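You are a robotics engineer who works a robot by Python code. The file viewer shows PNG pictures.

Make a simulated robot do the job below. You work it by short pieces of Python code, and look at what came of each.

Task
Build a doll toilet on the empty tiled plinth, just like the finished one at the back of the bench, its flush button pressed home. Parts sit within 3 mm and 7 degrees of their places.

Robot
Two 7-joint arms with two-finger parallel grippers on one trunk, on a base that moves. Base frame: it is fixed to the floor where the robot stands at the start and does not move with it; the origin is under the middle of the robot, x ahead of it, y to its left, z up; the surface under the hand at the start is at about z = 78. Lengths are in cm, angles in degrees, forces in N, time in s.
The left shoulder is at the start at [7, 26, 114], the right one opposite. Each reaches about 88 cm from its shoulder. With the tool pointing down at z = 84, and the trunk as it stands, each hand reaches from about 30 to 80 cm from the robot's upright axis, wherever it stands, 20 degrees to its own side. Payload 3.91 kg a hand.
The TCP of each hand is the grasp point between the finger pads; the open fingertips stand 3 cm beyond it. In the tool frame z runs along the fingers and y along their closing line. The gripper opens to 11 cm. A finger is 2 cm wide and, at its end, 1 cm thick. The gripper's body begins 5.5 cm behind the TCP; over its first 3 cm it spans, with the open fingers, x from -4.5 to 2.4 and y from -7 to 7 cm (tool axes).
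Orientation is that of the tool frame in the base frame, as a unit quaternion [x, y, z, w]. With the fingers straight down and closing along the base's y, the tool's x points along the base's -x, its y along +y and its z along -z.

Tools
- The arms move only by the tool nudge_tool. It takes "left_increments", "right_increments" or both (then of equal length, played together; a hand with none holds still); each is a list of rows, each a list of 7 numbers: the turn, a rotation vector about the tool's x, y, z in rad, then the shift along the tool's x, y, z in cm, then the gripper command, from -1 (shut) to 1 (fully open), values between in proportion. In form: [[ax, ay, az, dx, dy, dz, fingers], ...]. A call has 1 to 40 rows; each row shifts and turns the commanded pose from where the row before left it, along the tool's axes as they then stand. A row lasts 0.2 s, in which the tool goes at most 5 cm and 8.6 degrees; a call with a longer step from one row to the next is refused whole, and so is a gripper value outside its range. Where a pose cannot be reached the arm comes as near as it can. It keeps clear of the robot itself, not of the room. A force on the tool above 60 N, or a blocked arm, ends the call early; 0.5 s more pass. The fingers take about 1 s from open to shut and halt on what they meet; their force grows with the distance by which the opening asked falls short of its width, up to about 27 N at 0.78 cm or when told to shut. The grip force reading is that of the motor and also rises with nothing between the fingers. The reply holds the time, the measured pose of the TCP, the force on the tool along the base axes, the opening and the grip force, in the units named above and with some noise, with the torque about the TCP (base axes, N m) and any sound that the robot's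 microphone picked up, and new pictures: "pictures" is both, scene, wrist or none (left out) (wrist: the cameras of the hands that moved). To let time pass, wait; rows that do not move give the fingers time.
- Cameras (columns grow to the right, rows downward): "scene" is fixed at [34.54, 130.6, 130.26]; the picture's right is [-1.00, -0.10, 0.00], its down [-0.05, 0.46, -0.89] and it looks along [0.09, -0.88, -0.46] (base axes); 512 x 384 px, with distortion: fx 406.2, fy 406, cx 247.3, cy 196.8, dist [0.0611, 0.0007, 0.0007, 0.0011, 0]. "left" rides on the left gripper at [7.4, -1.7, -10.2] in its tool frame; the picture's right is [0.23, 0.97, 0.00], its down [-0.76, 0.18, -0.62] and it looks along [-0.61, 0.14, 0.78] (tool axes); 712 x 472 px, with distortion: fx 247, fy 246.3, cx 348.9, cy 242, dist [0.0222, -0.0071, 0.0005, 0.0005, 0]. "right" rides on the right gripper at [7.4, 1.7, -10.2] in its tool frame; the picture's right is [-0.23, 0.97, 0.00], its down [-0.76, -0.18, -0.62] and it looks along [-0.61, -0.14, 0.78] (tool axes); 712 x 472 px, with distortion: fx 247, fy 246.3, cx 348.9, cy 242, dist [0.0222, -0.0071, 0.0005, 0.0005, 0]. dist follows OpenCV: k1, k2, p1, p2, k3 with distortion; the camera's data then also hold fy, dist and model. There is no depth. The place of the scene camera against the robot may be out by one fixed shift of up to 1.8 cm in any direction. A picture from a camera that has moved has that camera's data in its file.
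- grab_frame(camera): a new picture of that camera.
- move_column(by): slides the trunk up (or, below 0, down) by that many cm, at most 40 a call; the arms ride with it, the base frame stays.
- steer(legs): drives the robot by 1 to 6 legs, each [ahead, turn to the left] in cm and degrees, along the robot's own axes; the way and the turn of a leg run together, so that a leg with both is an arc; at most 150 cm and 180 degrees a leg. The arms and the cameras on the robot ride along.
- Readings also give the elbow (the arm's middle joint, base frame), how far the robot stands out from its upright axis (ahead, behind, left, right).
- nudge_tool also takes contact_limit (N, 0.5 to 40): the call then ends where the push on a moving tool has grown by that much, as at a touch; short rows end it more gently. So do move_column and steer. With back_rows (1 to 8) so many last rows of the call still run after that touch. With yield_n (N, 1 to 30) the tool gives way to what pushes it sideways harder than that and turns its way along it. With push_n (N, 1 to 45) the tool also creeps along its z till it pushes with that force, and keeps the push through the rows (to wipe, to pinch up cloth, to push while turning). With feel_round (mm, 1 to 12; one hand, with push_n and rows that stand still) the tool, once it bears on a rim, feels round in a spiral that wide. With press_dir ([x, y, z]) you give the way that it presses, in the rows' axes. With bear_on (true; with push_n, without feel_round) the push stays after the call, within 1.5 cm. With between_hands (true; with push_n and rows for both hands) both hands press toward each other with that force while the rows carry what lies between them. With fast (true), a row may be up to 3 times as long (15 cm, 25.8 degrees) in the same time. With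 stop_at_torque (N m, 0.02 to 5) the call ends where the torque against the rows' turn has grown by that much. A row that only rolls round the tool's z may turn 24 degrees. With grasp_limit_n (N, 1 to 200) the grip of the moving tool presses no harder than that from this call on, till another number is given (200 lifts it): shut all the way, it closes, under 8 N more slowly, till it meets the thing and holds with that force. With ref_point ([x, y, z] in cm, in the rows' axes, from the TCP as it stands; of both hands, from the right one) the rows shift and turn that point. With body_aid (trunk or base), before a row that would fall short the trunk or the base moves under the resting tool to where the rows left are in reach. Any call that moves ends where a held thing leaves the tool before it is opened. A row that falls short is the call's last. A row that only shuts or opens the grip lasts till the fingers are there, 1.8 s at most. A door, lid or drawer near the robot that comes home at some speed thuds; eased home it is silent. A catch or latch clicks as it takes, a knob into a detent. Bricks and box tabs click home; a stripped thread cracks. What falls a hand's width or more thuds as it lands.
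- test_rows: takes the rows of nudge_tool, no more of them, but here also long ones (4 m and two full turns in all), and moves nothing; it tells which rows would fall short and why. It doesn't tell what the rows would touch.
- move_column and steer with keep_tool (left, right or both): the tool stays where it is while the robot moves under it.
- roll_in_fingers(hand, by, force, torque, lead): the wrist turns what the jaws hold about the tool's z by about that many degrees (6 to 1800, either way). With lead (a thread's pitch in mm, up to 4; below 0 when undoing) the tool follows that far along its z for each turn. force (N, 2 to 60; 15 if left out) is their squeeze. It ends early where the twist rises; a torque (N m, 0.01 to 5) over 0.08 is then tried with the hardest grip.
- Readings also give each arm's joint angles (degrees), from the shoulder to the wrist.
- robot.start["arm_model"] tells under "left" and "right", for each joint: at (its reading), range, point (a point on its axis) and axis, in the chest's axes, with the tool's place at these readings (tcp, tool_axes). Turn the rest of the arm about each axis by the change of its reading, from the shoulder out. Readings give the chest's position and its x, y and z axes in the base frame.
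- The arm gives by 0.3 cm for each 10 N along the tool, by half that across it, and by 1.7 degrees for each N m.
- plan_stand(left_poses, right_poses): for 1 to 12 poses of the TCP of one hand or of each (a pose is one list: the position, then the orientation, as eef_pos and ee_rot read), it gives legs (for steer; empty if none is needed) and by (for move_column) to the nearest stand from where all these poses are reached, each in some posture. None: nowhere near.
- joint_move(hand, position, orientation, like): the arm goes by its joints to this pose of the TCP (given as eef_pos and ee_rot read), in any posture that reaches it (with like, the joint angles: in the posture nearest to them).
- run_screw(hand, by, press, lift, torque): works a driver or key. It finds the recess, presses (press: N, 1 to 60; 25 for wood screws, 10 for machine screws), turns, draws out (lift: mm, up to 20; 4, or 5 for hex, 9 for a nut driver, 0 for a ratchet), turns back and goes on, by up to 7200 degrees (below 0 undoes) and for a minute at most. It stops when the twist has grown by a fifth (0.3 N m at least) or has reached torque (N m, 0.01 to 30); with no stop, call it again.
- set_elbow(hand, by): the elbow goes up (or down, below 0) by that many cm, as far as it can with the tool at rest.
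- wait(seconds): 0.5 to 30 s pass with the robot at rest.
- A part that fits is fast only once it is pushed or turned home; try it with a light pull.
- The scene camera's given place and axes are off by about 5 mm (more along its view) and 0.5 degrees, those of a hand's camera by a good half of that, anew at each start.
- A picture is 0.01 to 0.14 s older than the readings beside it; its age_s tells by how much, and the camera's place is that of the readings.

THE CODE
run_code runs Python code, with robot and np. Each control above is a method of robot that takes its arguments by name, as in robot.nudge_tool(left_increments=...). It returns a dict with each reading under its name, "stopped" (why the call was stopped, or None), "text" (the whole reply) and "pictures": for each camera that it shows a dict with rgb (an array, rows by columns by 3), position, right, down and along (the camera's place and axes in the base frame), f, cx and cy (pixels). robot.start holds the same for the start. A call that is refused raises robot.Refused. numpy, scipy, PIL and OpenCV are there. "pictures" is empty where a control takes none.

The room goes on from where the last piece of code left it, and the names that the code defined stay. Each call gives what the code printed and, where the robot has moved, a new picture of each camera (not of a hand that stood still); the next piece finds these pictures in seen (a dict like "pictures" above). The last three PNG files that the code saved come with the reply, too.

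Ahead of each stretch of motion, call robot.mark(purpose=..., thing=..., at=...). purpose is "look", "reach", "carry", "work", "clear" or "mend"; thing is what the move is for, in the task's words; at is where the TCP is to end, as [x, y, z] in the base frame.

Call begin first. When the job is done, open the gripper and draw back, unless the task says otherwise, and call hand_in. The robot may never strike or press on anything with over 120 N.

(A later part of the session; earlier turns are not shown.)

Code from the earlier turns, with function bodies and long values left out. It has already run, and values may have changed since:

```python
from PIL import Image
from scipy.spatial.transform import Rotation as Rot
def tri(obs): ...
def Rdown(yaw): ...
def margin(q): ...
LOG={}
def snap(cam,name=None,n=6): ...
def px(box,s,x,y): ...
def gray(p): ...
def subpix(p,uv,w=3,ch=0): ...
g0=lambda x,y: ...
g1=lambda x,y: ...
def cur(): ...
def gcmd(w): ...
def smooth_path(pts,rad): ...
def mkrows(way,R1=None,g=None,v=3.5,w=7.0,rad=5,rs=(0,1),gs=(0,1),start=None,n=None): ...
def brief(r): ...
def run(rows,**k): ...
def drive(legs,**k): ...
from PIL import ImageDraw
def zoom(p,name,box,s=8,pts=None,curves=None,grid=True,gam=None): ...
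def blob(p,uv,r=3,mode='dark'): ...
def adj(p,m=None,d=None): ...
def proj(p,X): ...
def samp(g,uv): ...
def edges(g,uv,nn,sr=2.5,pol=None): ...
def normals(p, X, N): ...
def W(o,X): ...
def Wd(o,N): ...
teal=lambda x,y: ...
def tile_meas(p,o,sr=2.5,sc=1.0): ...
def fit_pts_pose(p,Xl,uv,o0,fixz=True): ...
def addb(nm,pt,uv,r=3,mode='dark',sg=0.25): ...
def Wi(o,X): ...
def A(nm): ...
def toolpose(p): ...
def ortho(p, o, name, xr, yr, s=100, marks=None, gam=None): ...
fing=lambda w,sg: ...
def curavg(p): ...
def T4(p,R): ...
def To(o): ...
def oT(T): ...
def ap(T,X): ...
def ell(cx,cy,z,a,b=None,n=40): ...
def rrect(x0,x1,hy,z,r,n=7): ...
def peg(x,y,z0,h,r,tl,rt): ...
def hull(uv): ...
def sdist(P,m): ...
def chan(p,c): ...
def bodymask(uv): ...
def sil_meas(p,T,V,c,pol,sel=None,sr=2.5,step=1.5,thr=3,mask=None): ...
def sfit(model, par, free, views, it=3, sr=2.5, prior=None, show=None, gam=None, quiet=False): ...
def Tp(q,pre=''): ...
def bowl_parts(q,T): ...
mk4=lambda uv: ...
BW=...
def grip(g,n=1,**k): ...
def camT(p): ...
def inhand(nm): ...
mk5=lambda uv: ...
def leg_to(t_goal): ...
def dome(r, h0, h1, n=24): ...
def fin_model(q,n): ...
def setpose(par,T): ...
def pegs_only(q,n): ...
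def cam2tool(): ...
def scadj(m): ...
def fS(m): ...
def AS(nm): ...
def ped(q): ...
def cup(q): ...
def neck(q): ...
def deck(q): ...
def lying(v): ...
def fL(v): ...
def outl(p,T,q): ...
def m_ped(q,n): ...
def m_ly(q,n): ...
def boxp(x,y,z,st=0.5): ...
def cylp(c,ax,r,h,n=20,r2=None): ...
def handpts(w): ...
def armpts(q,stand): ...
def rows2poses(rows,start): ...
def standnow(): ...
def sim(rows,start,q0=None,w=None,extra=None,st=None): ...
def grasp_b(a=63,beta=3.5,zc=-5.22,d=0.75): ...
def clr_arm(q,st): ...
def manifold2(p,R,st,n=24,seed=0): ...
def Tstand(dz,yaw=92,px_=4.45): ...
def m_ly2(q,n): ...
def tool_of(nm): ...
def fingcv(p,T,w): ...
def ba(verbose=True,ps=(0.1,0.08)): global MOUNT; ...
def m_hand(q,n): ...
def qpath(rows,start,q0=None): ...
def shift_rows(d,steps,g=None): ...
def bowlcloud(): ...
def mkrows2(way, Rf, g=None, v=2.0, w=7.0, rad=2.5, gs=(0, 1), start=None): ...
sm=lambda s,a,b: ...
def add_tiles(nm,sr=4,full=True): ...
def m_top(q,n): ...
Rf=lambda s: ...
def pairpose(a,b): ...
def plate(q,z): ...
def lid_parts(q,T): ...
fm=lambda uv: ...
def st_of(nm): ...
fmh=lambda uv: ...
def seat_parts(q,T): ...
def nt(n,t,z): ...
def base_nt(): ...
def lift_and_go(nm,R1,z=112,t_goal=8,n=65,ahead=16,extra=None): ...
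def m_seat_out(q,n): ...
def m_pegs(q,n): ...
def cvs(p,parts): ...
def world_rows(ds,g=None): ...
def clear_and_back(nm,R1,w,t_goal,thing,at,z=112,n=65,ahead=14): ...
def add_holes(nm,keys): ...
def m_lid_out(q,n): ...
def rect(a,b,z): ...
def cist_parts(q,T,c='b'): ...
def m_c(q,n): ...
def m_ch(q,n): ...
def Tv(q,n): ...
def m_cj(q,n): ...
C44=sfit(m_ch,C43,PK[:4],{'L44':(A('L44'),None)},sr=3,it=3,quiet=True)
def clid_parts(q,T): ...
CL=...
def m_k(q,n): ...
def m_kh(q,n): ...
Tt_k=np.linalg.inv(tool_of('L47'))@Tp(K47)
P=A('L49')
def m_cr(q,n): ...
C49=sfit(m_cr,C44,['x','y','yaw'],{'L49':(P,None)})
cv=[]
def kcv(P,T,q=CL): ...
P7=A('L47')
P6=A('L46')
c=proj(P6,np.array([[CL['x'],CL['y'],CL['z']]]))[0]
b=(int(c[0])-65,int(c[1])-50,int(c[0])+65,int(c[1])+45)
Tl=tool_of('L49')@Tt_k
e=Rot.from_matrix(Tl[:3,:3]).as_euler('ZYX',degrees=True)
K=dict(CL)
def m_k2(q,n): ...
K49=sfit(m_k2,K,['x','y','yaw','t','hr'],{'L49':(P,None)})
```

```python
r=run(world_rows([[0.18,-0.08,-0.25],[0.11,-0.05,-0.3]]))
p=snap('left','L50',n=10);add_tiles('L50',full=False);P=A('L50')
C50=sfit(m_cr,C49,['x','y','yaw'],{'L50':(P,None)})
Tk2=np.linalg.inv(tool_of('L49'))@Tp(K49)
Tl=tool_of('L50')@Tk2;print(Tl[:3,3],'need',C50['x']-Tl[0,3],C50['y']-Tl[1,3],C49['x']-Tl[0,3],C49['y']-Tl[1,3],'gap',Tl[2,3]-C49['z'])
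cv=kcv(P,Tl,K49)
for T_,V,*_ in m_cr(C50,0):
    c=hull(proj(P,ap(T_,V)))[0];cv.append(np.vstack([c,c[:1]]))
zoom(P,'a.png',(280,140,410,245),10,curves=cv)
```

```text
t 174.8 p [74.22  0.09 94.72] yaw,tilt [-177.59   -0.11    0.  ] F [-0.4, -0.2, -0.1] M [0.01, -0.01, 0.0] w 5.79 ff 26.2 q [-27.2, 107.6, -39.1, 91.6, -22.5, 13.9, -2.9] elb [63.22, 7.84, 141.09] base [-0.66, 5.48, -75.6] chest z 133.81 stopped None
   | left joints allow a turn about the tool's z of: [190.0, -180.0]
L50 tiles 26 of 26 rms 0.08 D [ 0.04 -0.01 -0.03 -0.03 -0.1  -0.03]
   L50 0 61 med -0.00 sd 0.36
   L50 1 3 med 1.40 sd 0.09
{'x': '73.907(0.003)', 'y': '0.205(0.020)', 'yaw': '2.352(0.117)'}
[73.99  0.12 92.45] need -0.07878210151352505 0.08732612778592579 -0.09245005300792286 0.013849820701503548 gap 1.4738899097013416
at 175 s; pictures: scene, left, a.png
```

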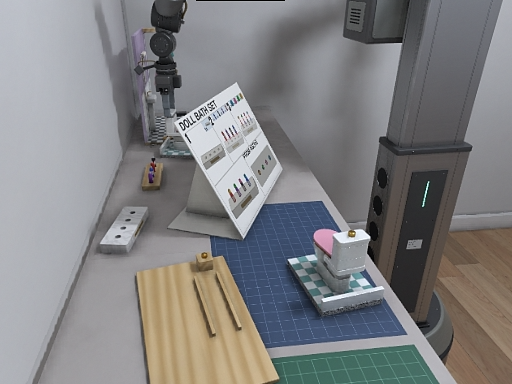

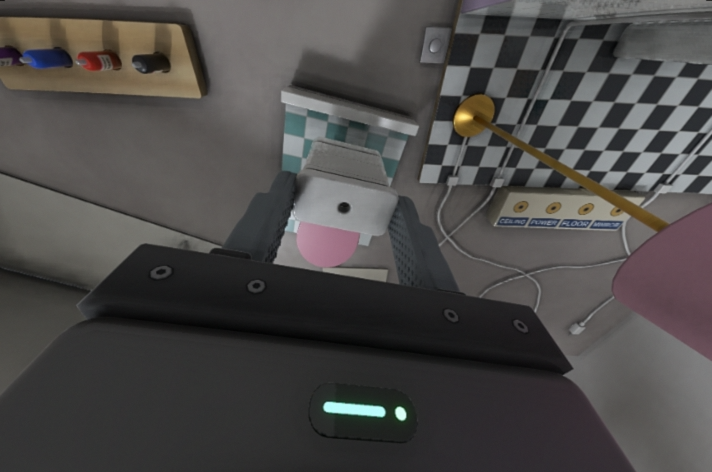

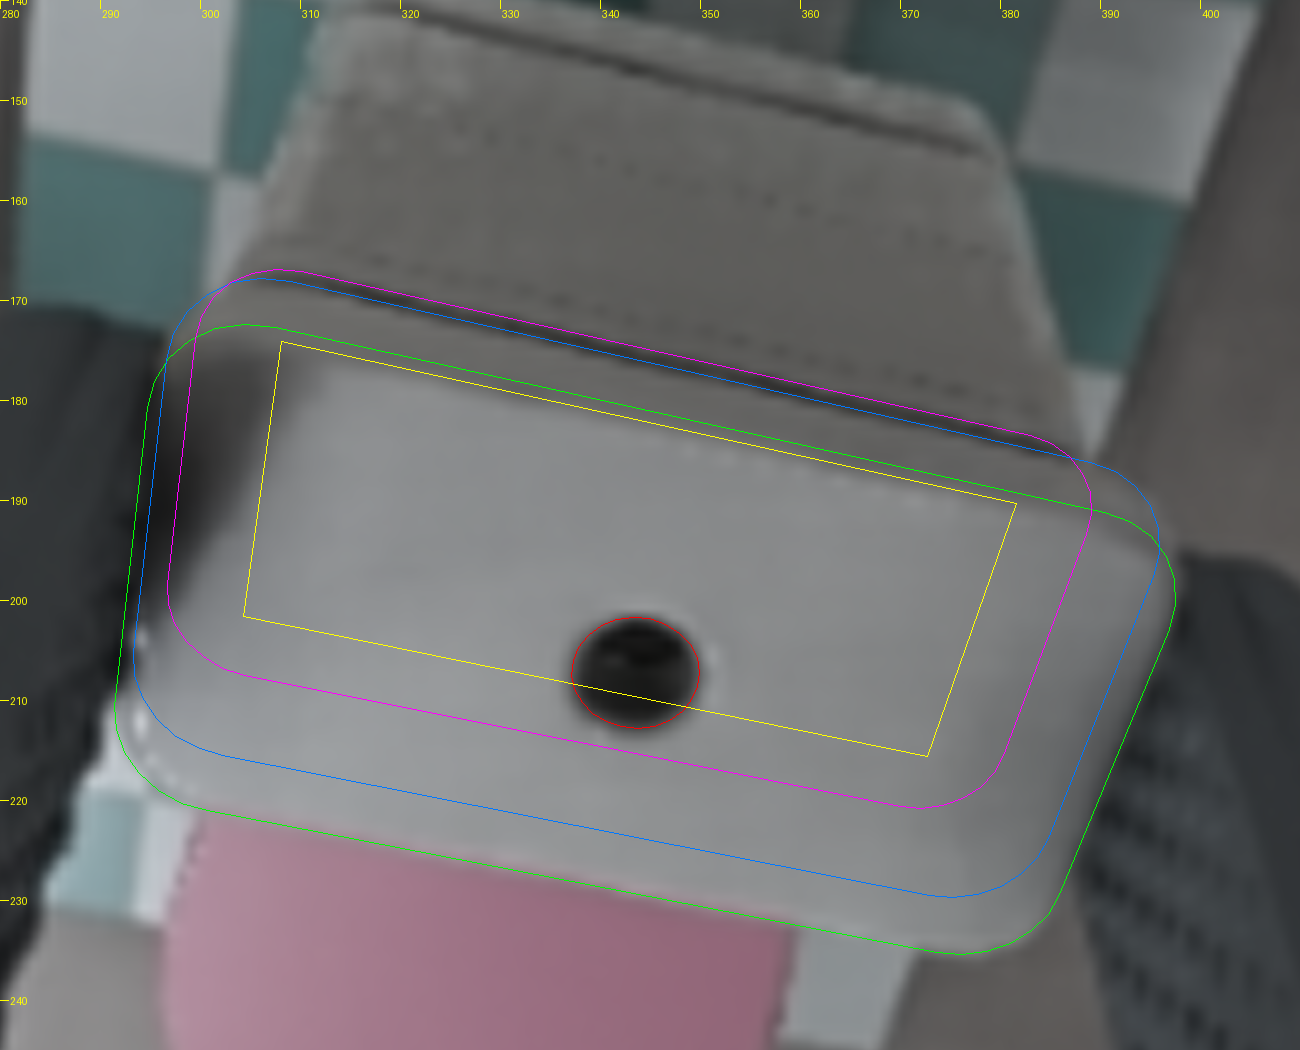

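```python
r=run(world_rows([[-0.08,0.015,-0.15]]+[[0,0,-0.12]]*7),contact_limit=3)
p=snap('left','L51',n=10);add_tiles('L51',full=False);P=A('L51')
Tl=tool_of('L51')@Tk2;print(Tl[:3,3],'need',C49['x']-Tl[0,3],C49['y']-Tl[1,3],'gap',Tl[2,3]-C49['z'],p['r']['left_mean force'])
cv=kcv(P,Tl,K49)
Tc=Tp(C49);c=hull(proj(P,ap(Tc,cist_parts(C49,Tc)[2][1])))[0];cv.append(np.vstack([c,c[:1]]))
zoom(P,'a.png',(280,130,410,245),10,curves=cv)
```

```text
t 177.1 p [74.02 -0.01 93.79] yaw,tilt [-177.59   -0.11    0.12] F [0.0, -0.3, 0.5] M [0.03, -0.01, 0.01] w 5.79 ff 26.5 q [-28.3, 106.2, -37.2, 90.9, -23.5, 13.3, -3.6] elb [63.32, 8.04, 140.59] base [-0.66, 5.48, -75.6] chest z 133.81 stopped stopped in row 8 (left hand): the force on the tool changed by as much as was asked; the commanded pose now lies on the row's line, as far along as the tool got
   | left joints allow a turn about the tool's z of: [190.0, -180.0]
   | stopped in row 8 (left hand): the force on the tool changed by as much as was asked; the commanded pose now lies on the row's line, as far along as the tool got
L51 tiles 26 of 26 rms 0.08 D [-0.01 -0.02 -0.01 -0.06  0.    0.01]
Traceback (most recent call last):
  File "code84", line 3, in <module>
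    Tl=tool_of('L51')@Tk2;print(Tl[:3,3],'need',C49['x']-Tl[0,3],C49['y']-Tl[1,3],'gap',Tl[2,3]-C49['z'],p['r']['left_mean force'])
                                                                                                         ~~~~~~^^^^^^^^^^^^^^^^^^^
KeyError: 'left_mean force'
at 177 s; pictures: scene, left
```

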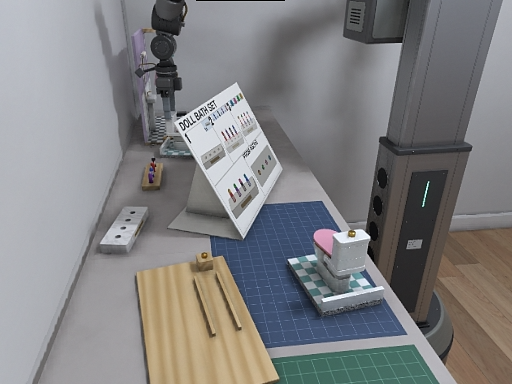

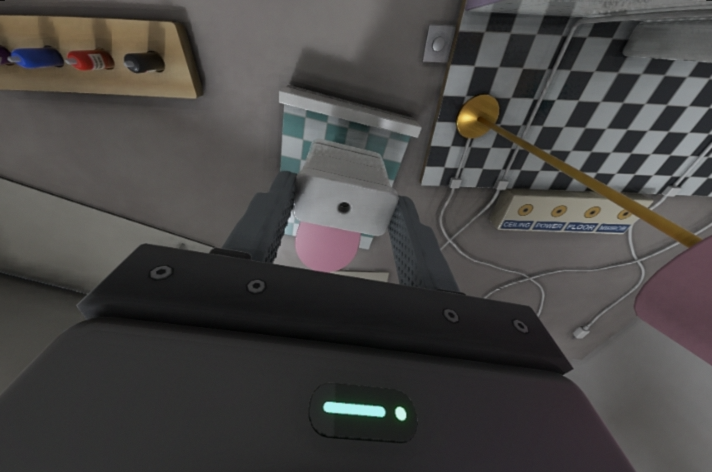

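```python
Tl=tool_of('L51')@Tk2;print(Tl[:3,3],'need',C49['x']-Tl[0,3],C49['y']-Tl[1,3],'gap',Tl[2,3]-C49['z'],np.mean([robot.grab_frame(camera='left')['left_contact_force'] for i in range(10)],0))
cv=kcv(P,Tl,K49)
Tc=Tp(C49);c=hull(proj(P,ap(Tc,cist_parts(C49,Tc)[2][1])))[0];cv.append(np.vstack([c,c[:1]]))
zoom(P,'a.png',(280,130,410,245),10,curves=cv)
# where is the button?
for nm in ['L2','L3','L4','L6','L22','L23','L24','L25','L31','L32','L33','L40','L29u','L37u','L44u','L30','L38','L45','L39','L41']:
    Q=A(nm);uv=proj(Q,np.array([[49.9,65.3,82.2]]))[0];print(nm,uv.round(0),np.linalg.norm(Q['position']-[49.9,65.3,82.2]).round(1),np.round(Q['position'],1),bodymask(uv[None])[0] if 0<uv[0]<711 and 0<uv[1]<471 else None)
```

```text
Traceback (most recent call last):
  File "code85", line 1, in <module>
    Tl=tool_of('L51')@Tk2;print(Tl[:3,3],'need',C49['x']-Tl[0,3],C49['y']-Tl[1,3],'gap',Tl[2,3]-C49['z'],np.mean([robot.grab_frame(camera='left')['left_contact_force'] for i in range(10)],0))
                                                                                                                  ~~~~~~~~~~~~~~~~~~~~~~~~~~~~~~~^^^^^^^^^^^^^^^^^^^^^^
KeyError: 'left_contact_force'
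at 177 s; pictures: none, as the robot has not moved
```

```python
Tl=tool_of('L51')@Tk2;print(Tl[:3,3],'need',C49['x']-Tl[0,3],C49['y']-Tl[1,3],'gap',Tl[2,3]-C49['z'])
cv=kcv(P,Tl,K49)
Tc=Tp(C49);c=hull(proj(P,ap(Tc,cist_parts(C49,Tc)[2][1])))[0];cv.append(np.vstack([c,c[:1]]))
zoom(P,'a.png',(280,130,410,245),10,curves=cv)
for nm in ['L2','L3','L4','L6','L22','L23','L24','L25','L31','L32','L33','L40','L29u','L37u','L44u','L30','L38','L45','L39','L41']:
    Q=A(nm);uv=proj(Q,np.array([[49.9,65.3,82.2]]))[0];print(nm,uv.round(0),np.linalg.norm(Q['position']-[49.9,65.3,82.2]).round(1),np.round(Q['position'],1),bodymask(uv[None])[0] if 0<uv[0]<711 and 0<uv[1]<471 else None)
```

```text
[73.91  0.07 91.64] need -0.020546807974554326 0.05928195237441529 gap 0.6641154816156813
L2 [439. 149.] 50.6 [ 52.2  87.5 127.6] True
L3 [529. 242.] 37.6 [ 51.9  94.3 106. ] True
L4 [595. 312.] 32.3 [51.9 94.4 96. ] False
L6 [336. 112.] 44.6 [ 58.9  65.4 125.9] True
L22 [374. 125.] 42.1 [ 55.9  74.  123. ] True
L23 [431. 200.] 19.7 [53.5 75.5 98.6] True
L24 [457. 253.] 15.5 [53.7 75.9 92.8] True
L25 [456. 256.] 15.5 [53.8 75.9 92.7] True
L31 [534. 221.] 23.9 [50.1 83.1 98.2] True
L32 [583. 274.] 21.1 [50.  83.4 93. ] True
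L33 [584. 276.] 21.1 [50.1 83.5 92.9] True
L40 [205. 247.] 18.8 [57.3 77.3 94.6] True
L29u [-57. -28.] 69.2 [ 70.8  13.  122.4] None
L37u [1.20e+09 8.21e+09] 64.0 [ 67.3  18.8 122.6] None
L44u [-97. -30.] 69.4 [ 74.6  14.4 122.4] None
L30 [353. 120.] 41.2 [ 56.7  71.  122.5] True
L38 [312. 109.] 41.2 [ 53.9  73.7 122.4] True
L45 [373. 154.] 42.8 [ 58.7  77.  122.5] True
L39 [239. 199.] 23.5 [ 57.4  77.2 101. ] True
L41 [-17. 124.] 73.7 [ 76.4  11.4 124.9] None
at 177 s; pictures: a.png
```

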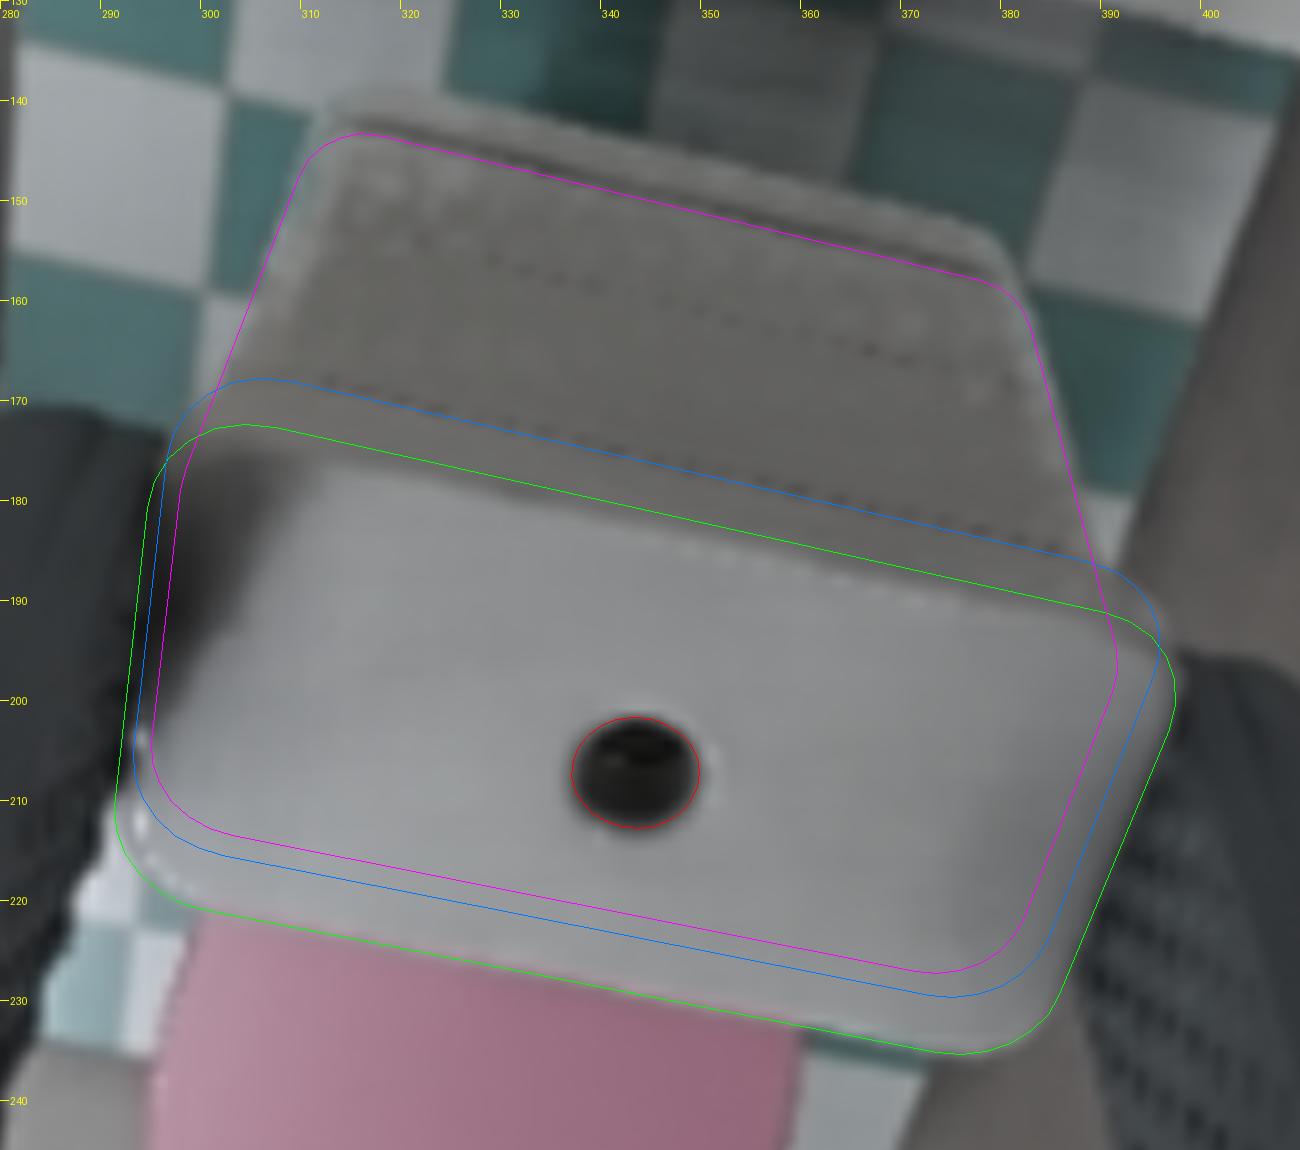

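```python
def sheet(names,X,fn,h=22,s=12,cur=None,cols=3):
    ims=[]
    for nm in names:
        Q=A(nm) if nm[0]=='L' else AS(nm);c=proj(Q,np.array([X]))[0];hh=h
        b=(int(c[0])-hh,int(c[1])-hh,int(c[0])+hh,int(c[1])+hh)
        zoom(Q,'_t.png',b,s,curves=cur(Q) if cur else None);I=Image.open('_t.png').copy();ImageDraw.Draw(I).text((30,30),nm,fill=(0,255,255));ims.append(I)
    w=ims[0].size[0];S=Image.new('RGB',(w*cols,w*((len(ims)+cols-1)//cols)))
    for i,I in enumerate(ims): S.paste(I,((i%cols)*w,(i//cols)*w))
    S.save(fn)
import os
sheet(['L23','L24','L25','L31','L32','L40'],[49.9,65.3,81.5],'a.png',h=36,s=7)
sheet(['L39','L33','L3','L22','L38','L45'],[49.9,65.3,81.5],'b.png',h=36,s=7)
os.remove('_t.png')
```

```text
at 177 s; pictures: a.png, b.png
```

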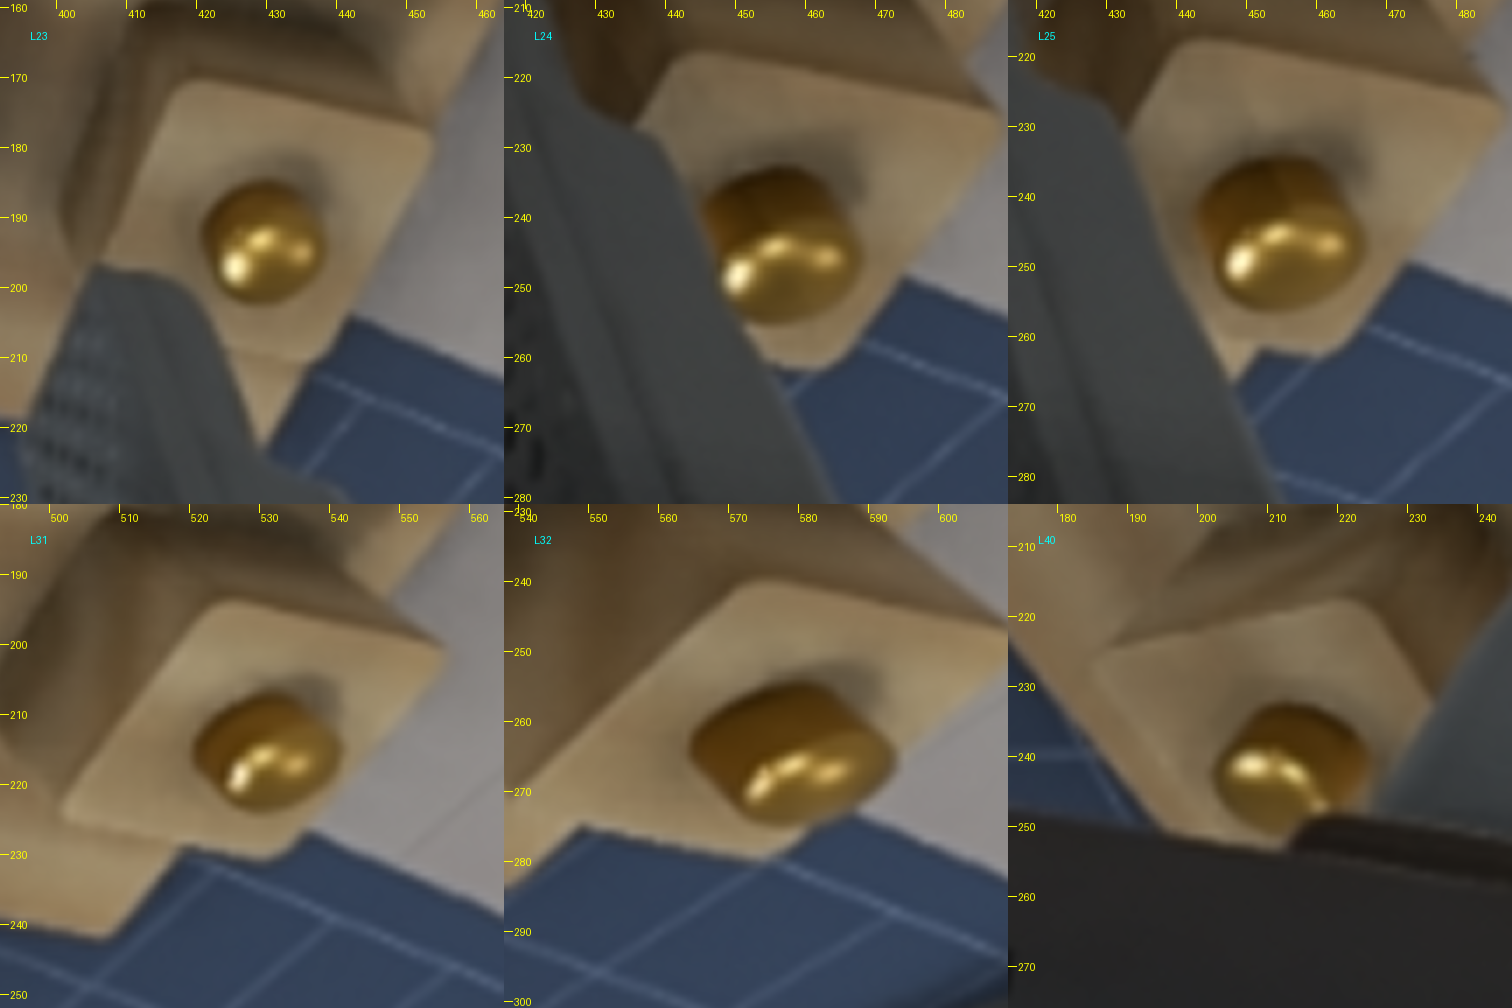

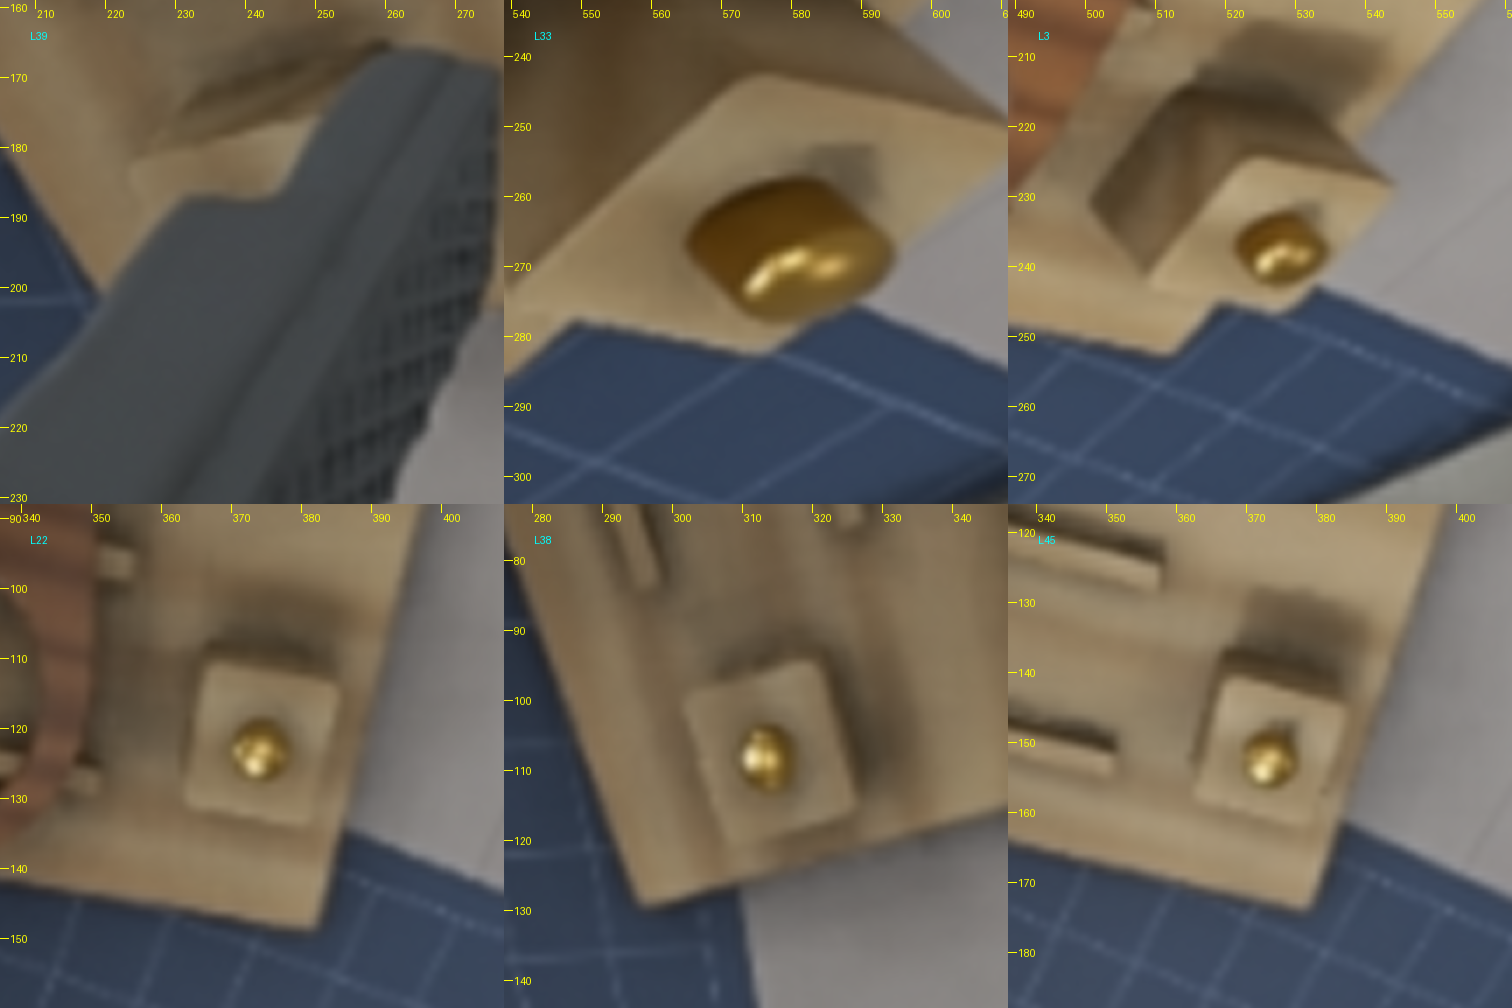

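```python
BT=dict(x=49.9,y=65.3,z=81.5,yaw=24,pit=0,rol=0,br=0.6,bh0=0.56,bh1=0.35,ka=1.3,kz=0.0,kx=0.,ky=0.)
X0=tri([A('L23'),A('L25'),A('L31'),A('L32'),A('L40')],[(429.7,193.7),(455,245.3),(530.8,215.5),(579,264.7),(213.3,242)]) if False else None
```

```text
at 177 s; pictures: none, as the robot has not moved
```

```python
X0,e=tri([(A('L23'),(429.7,193.7)),(A('L25'),(455,245.3)),(A('L31'),(530.8,215.5)),(A('L32'),(579,264.7)),(A('L40'),(213.3,242))]);print(X0,e)
BT.update(x=X0[0],y=X0[1],z=X0[2]-0.4)
def m_bt(q,n): return [(Tp(q),dome(q['br'],q['bh0'],q['bh1']),'b',1,None)]
vs={n:(A(n),None) for n in['L23','L25','L31','L32','L33','L3','L22','L38','L45']}
vs['L40']=(A('L40'),lambda uv:uv[:,1]<246)
BT=sfit(m_bt,BT,['x','y','z','br','bh0','bh1'],vs,it=4)
K4=tri([(A('L23'),(417,170)),(A('L25'),(440,217)),(A('L31'),(523,193)),(A('L32'),(572.5,239.3)),(A('L3'),(522.5,224))]);print(K4)
K5=tri([(A('L23'),(454.5,178)),(A('L25'),(487,225.5)),(A('L31'),(557,200.5)),(A('L3'),(544,227.5))]);print(K5)
def bcv(Q):
    c=hull(proj(Q,ap(Tp(BT),dome(BT['br'],BT['bh0'],BT['bh1']))))[0];return [np.vstack([c,c[:1]])]
sheet(['L23','L24','L25','L31','L32','L40'],[BT['x'],BT['y'],BT['z']+.3],'a.png',h=22,s=11,cur=bcv);os.remove('_t.png')
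```

```text
[50.09 65.27 81.49] [array([ 1., -0.]), array([-0.1,  1. ]), array([ 0.9, -0.5]), array([-1. , -0.5]), array([-0.9, -0.9])]
   L23 0 38 med -0.05 sd 0.45
   L25 0 48 med -0.09 sd 1.01
   L31 0 40 med 0.06 sd 0.53
   L32 0 52 med -0.08 sd 0.46
   L33 0 52 med -0.09 sd 0.46
   L3 0 25 med 0.02 sd 0.56
   L22 0 18 med 0.33 sd 0.31
   L38 0 20 med 0.10 sd 0.36
   L45 0 17 med 0.48 sd 0.39
   L40 0 17 med 0.51 sd 1.09
{'x': '50.077(0.003)', 'y': '65.363(0.012)', 'z': '81.287(0.010)', 'br': '0.610(0.004)', 'bh0': '0.556(0.028)', 'bh1': '0.271(0.055)'}
(array([50.79, 67.41, 81.28]), [array([ 0.4, -0.7]), array([-0.5,  1.1]), array([ 0.7, -0.2]), array([-0.6, -0.3]), array([-0.3,  0.1])])
(array([51.99, 64.59, 81.05]), [array([ 0.6, -0.6]), array([0.3, 1.2]), array([ 0.3, -1. ]), array([-0.8,  0.4])])
at 177 s; pictures: a.png
```

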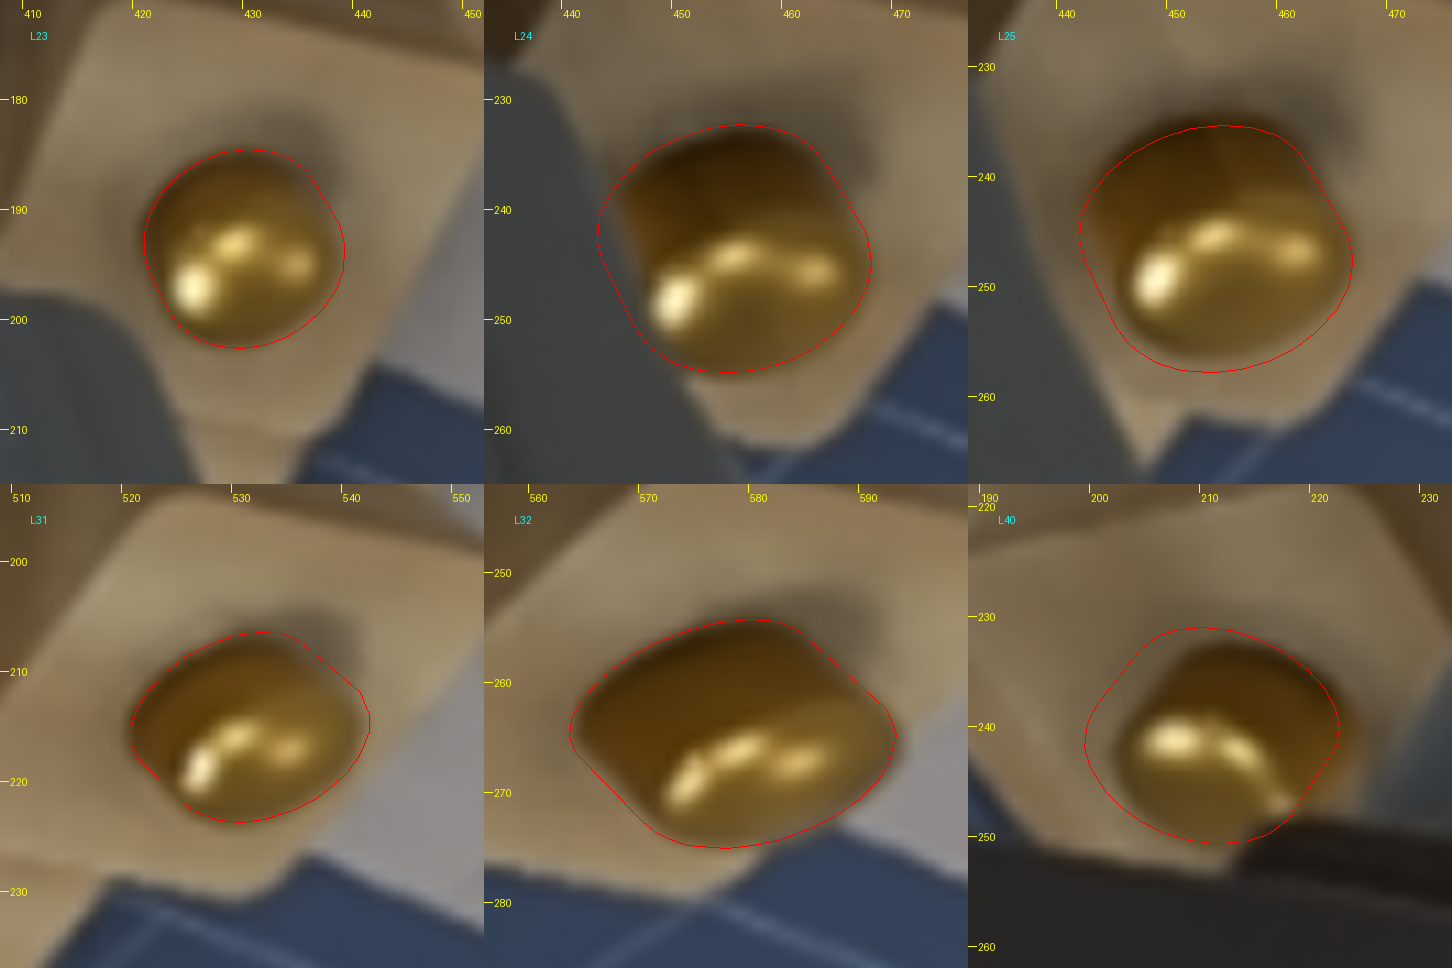

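```python
print({k:round(float(v),2) for k,v in BW.items()})
robot.mark(purpose='clear',thing='cistern lid',at=[72.0,6.0,112.0])
r=run([[0,0,0,0,0,0,gcmd(7.6)]])
p=snap('left','L52',n=8);add_tiles('L52',full=False);P=A('L52')
Tl=tool_of('L51')@Tk2;e=Rot.from_matrix(Tl[:3,:3]).as_euler('ZYX',degrees=True)
K=dict(K49);K.update(x=Tl[0,3],y=Tl[1,3],z=Tl[2,3],yaw=e[0],pit=0,rol=0)
zoom(P,'a.png',(270,130,420,245),9,curves=kcv(P,Tp(K),K))
```

```text
{'x': 45.67, 'y': 90.17, 'z': 85.09, 'yaw': 23.98, 'pit': 0.0, 'rol': 0.0, 'pny': 1.41, 'pnh': 1.18, 'pnr': 0.17, 'pgx': 2.73, 'pgy': 1.72, 'pgh': 0.84, 'pgr': 0.27, 'ec': -4.3, 'ia': 2.73, 'ib': 2.18, 'oa': 3.67, 'ob': 2.93, 'd0': -1.4, 'd1': 4.24, 'dw': 2.78, 'dr': 0.53, 'dt': 1.09, 'p0': -6.03, 'p1': 2.41, 'pw': 1.81, 'pr': 1.3, 'ph': 2.75}
t 177.8 p [74.05 -0.   93.75] yaw,tilt [-177.59   -0.11    0.12] F [-0.4, -0.7, -0.7] M [-0.03, 0.0, 0.01] w 7.57 ff 0.0 q [-28.4, 106.2, -37.1, 90.8, -23.5, 13.3, -3.6] elb [63.3, 7.93, 140.38] base [-0.66, 5.48, -75.6] chest z 133.81 stopped None
   | left joints allow a turn about the tool's z of: [190.0, -180.0]
L52 tiles 29 of 29 rms 0.08 D [-0.01 -0.02 -0.02 -0.05  0.01 -0.  ]
at 178 s; pictures: scene, left, a.png
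```

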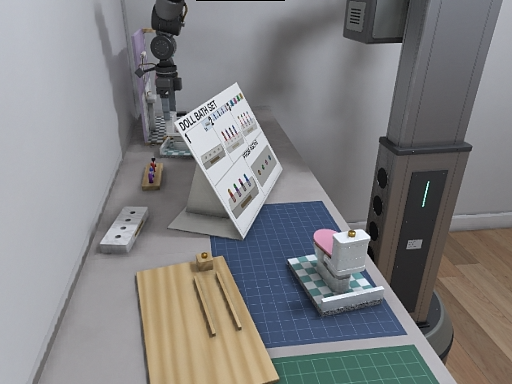

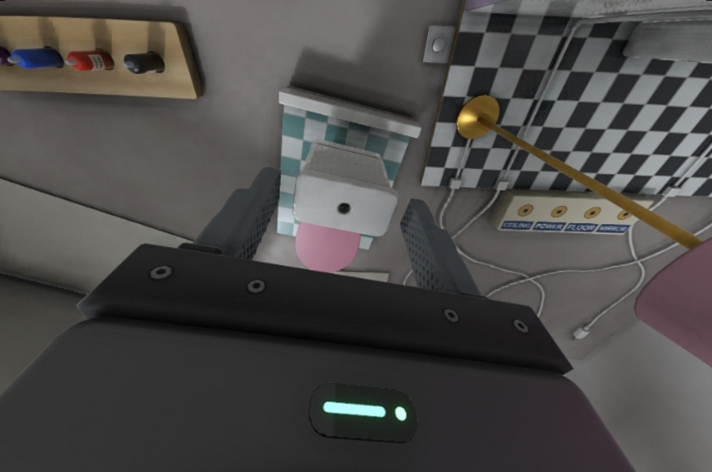

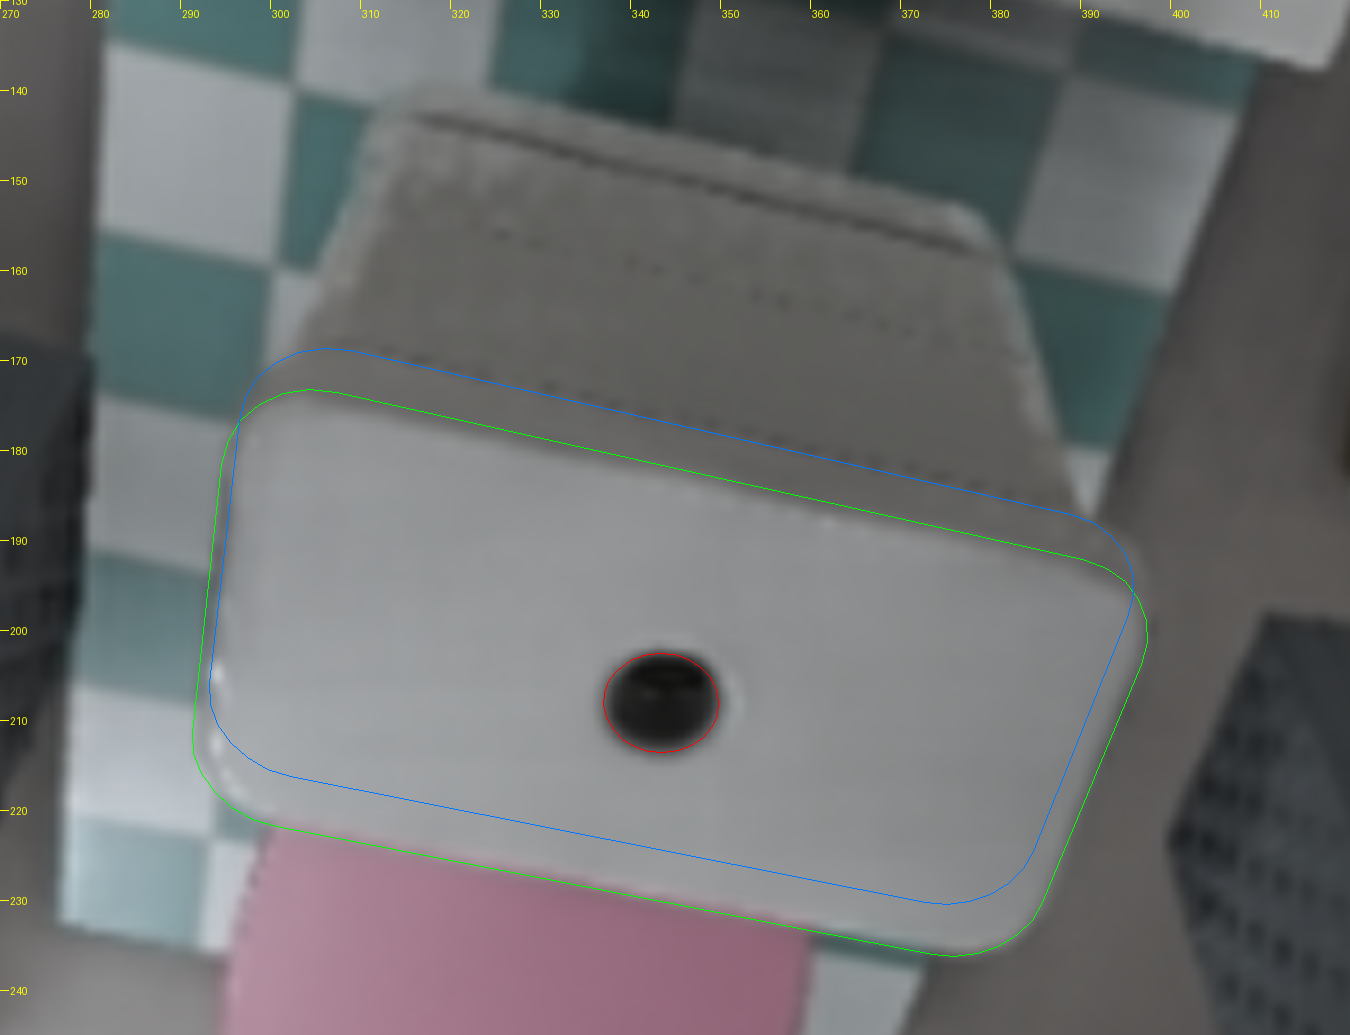

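```python
K52=K
Rb=Rdown(-177.7)
r=clear_and_back('L52',Rb,4.0,65,'flush button',[50.08,65.3,84.35],z=112,n=66,ahead=14)
p=snap('left','L53');zoom(p,'a.png',(240,60,460,230),6)
Q=A('L52u');add_tiles('L52u',full=False);Q=A('L52u');c=proj(Q,np.array([[73.9,0.1,89]]))[0]
zoom(Q,'b.png',(int(c[0])-60,int(c[1])-45,int(c[0])+60,int(c[1])+70),10,curves=kcv(Q,Tp(K52),K52))
```

```text
n 9 q [ -1. 136. -71. 120. -13.  17.  -2.] margin 11 {'body-lamp': (3.4, 0), 'fing-lamp': (3.9, 1)}
every row is in reach
t 180.0 p [ 66.1    6.8  111.95] yaw,tilt [-177.82   -0.24   -0.45] F [0.2, 0.9, -0.1] M [0.01, 0.01, -0.02] w 4.03 ff 0.1 q [0.2, 136.0, -71.8, 120.2, -12.9, 16.7, -2.7] elb [53.72, 11.12, 159.01] base [-0.66, 5.48, -75.6] chest z 133.86 stopped None
   | left joints allow a turn about the tool's z of: [170.0, -180.0]
t 183.5 p [ 51.52  64.42 111.84] yaw,tilt [-177.94   -0.12   -0.23] F [1.1, -0.4, -1.3] M [0.02, 0.0, 0.0] w 4.03 ff 0.0 q [0.0, 136.0, -71.7, 120.1, -12.9, 16.9, -2.7] elb [39.21, 68.96, 159.0] base [-15.43, 63.34, -75.6] chest z 133.84 stopped None
L52u tiles 69 of 69 rms 0.1 D [-0.   -0.02  0.02 -0.01  0.02 -0.05]
at 184 s; pictures: scene, right, left, a.png, b.png
```

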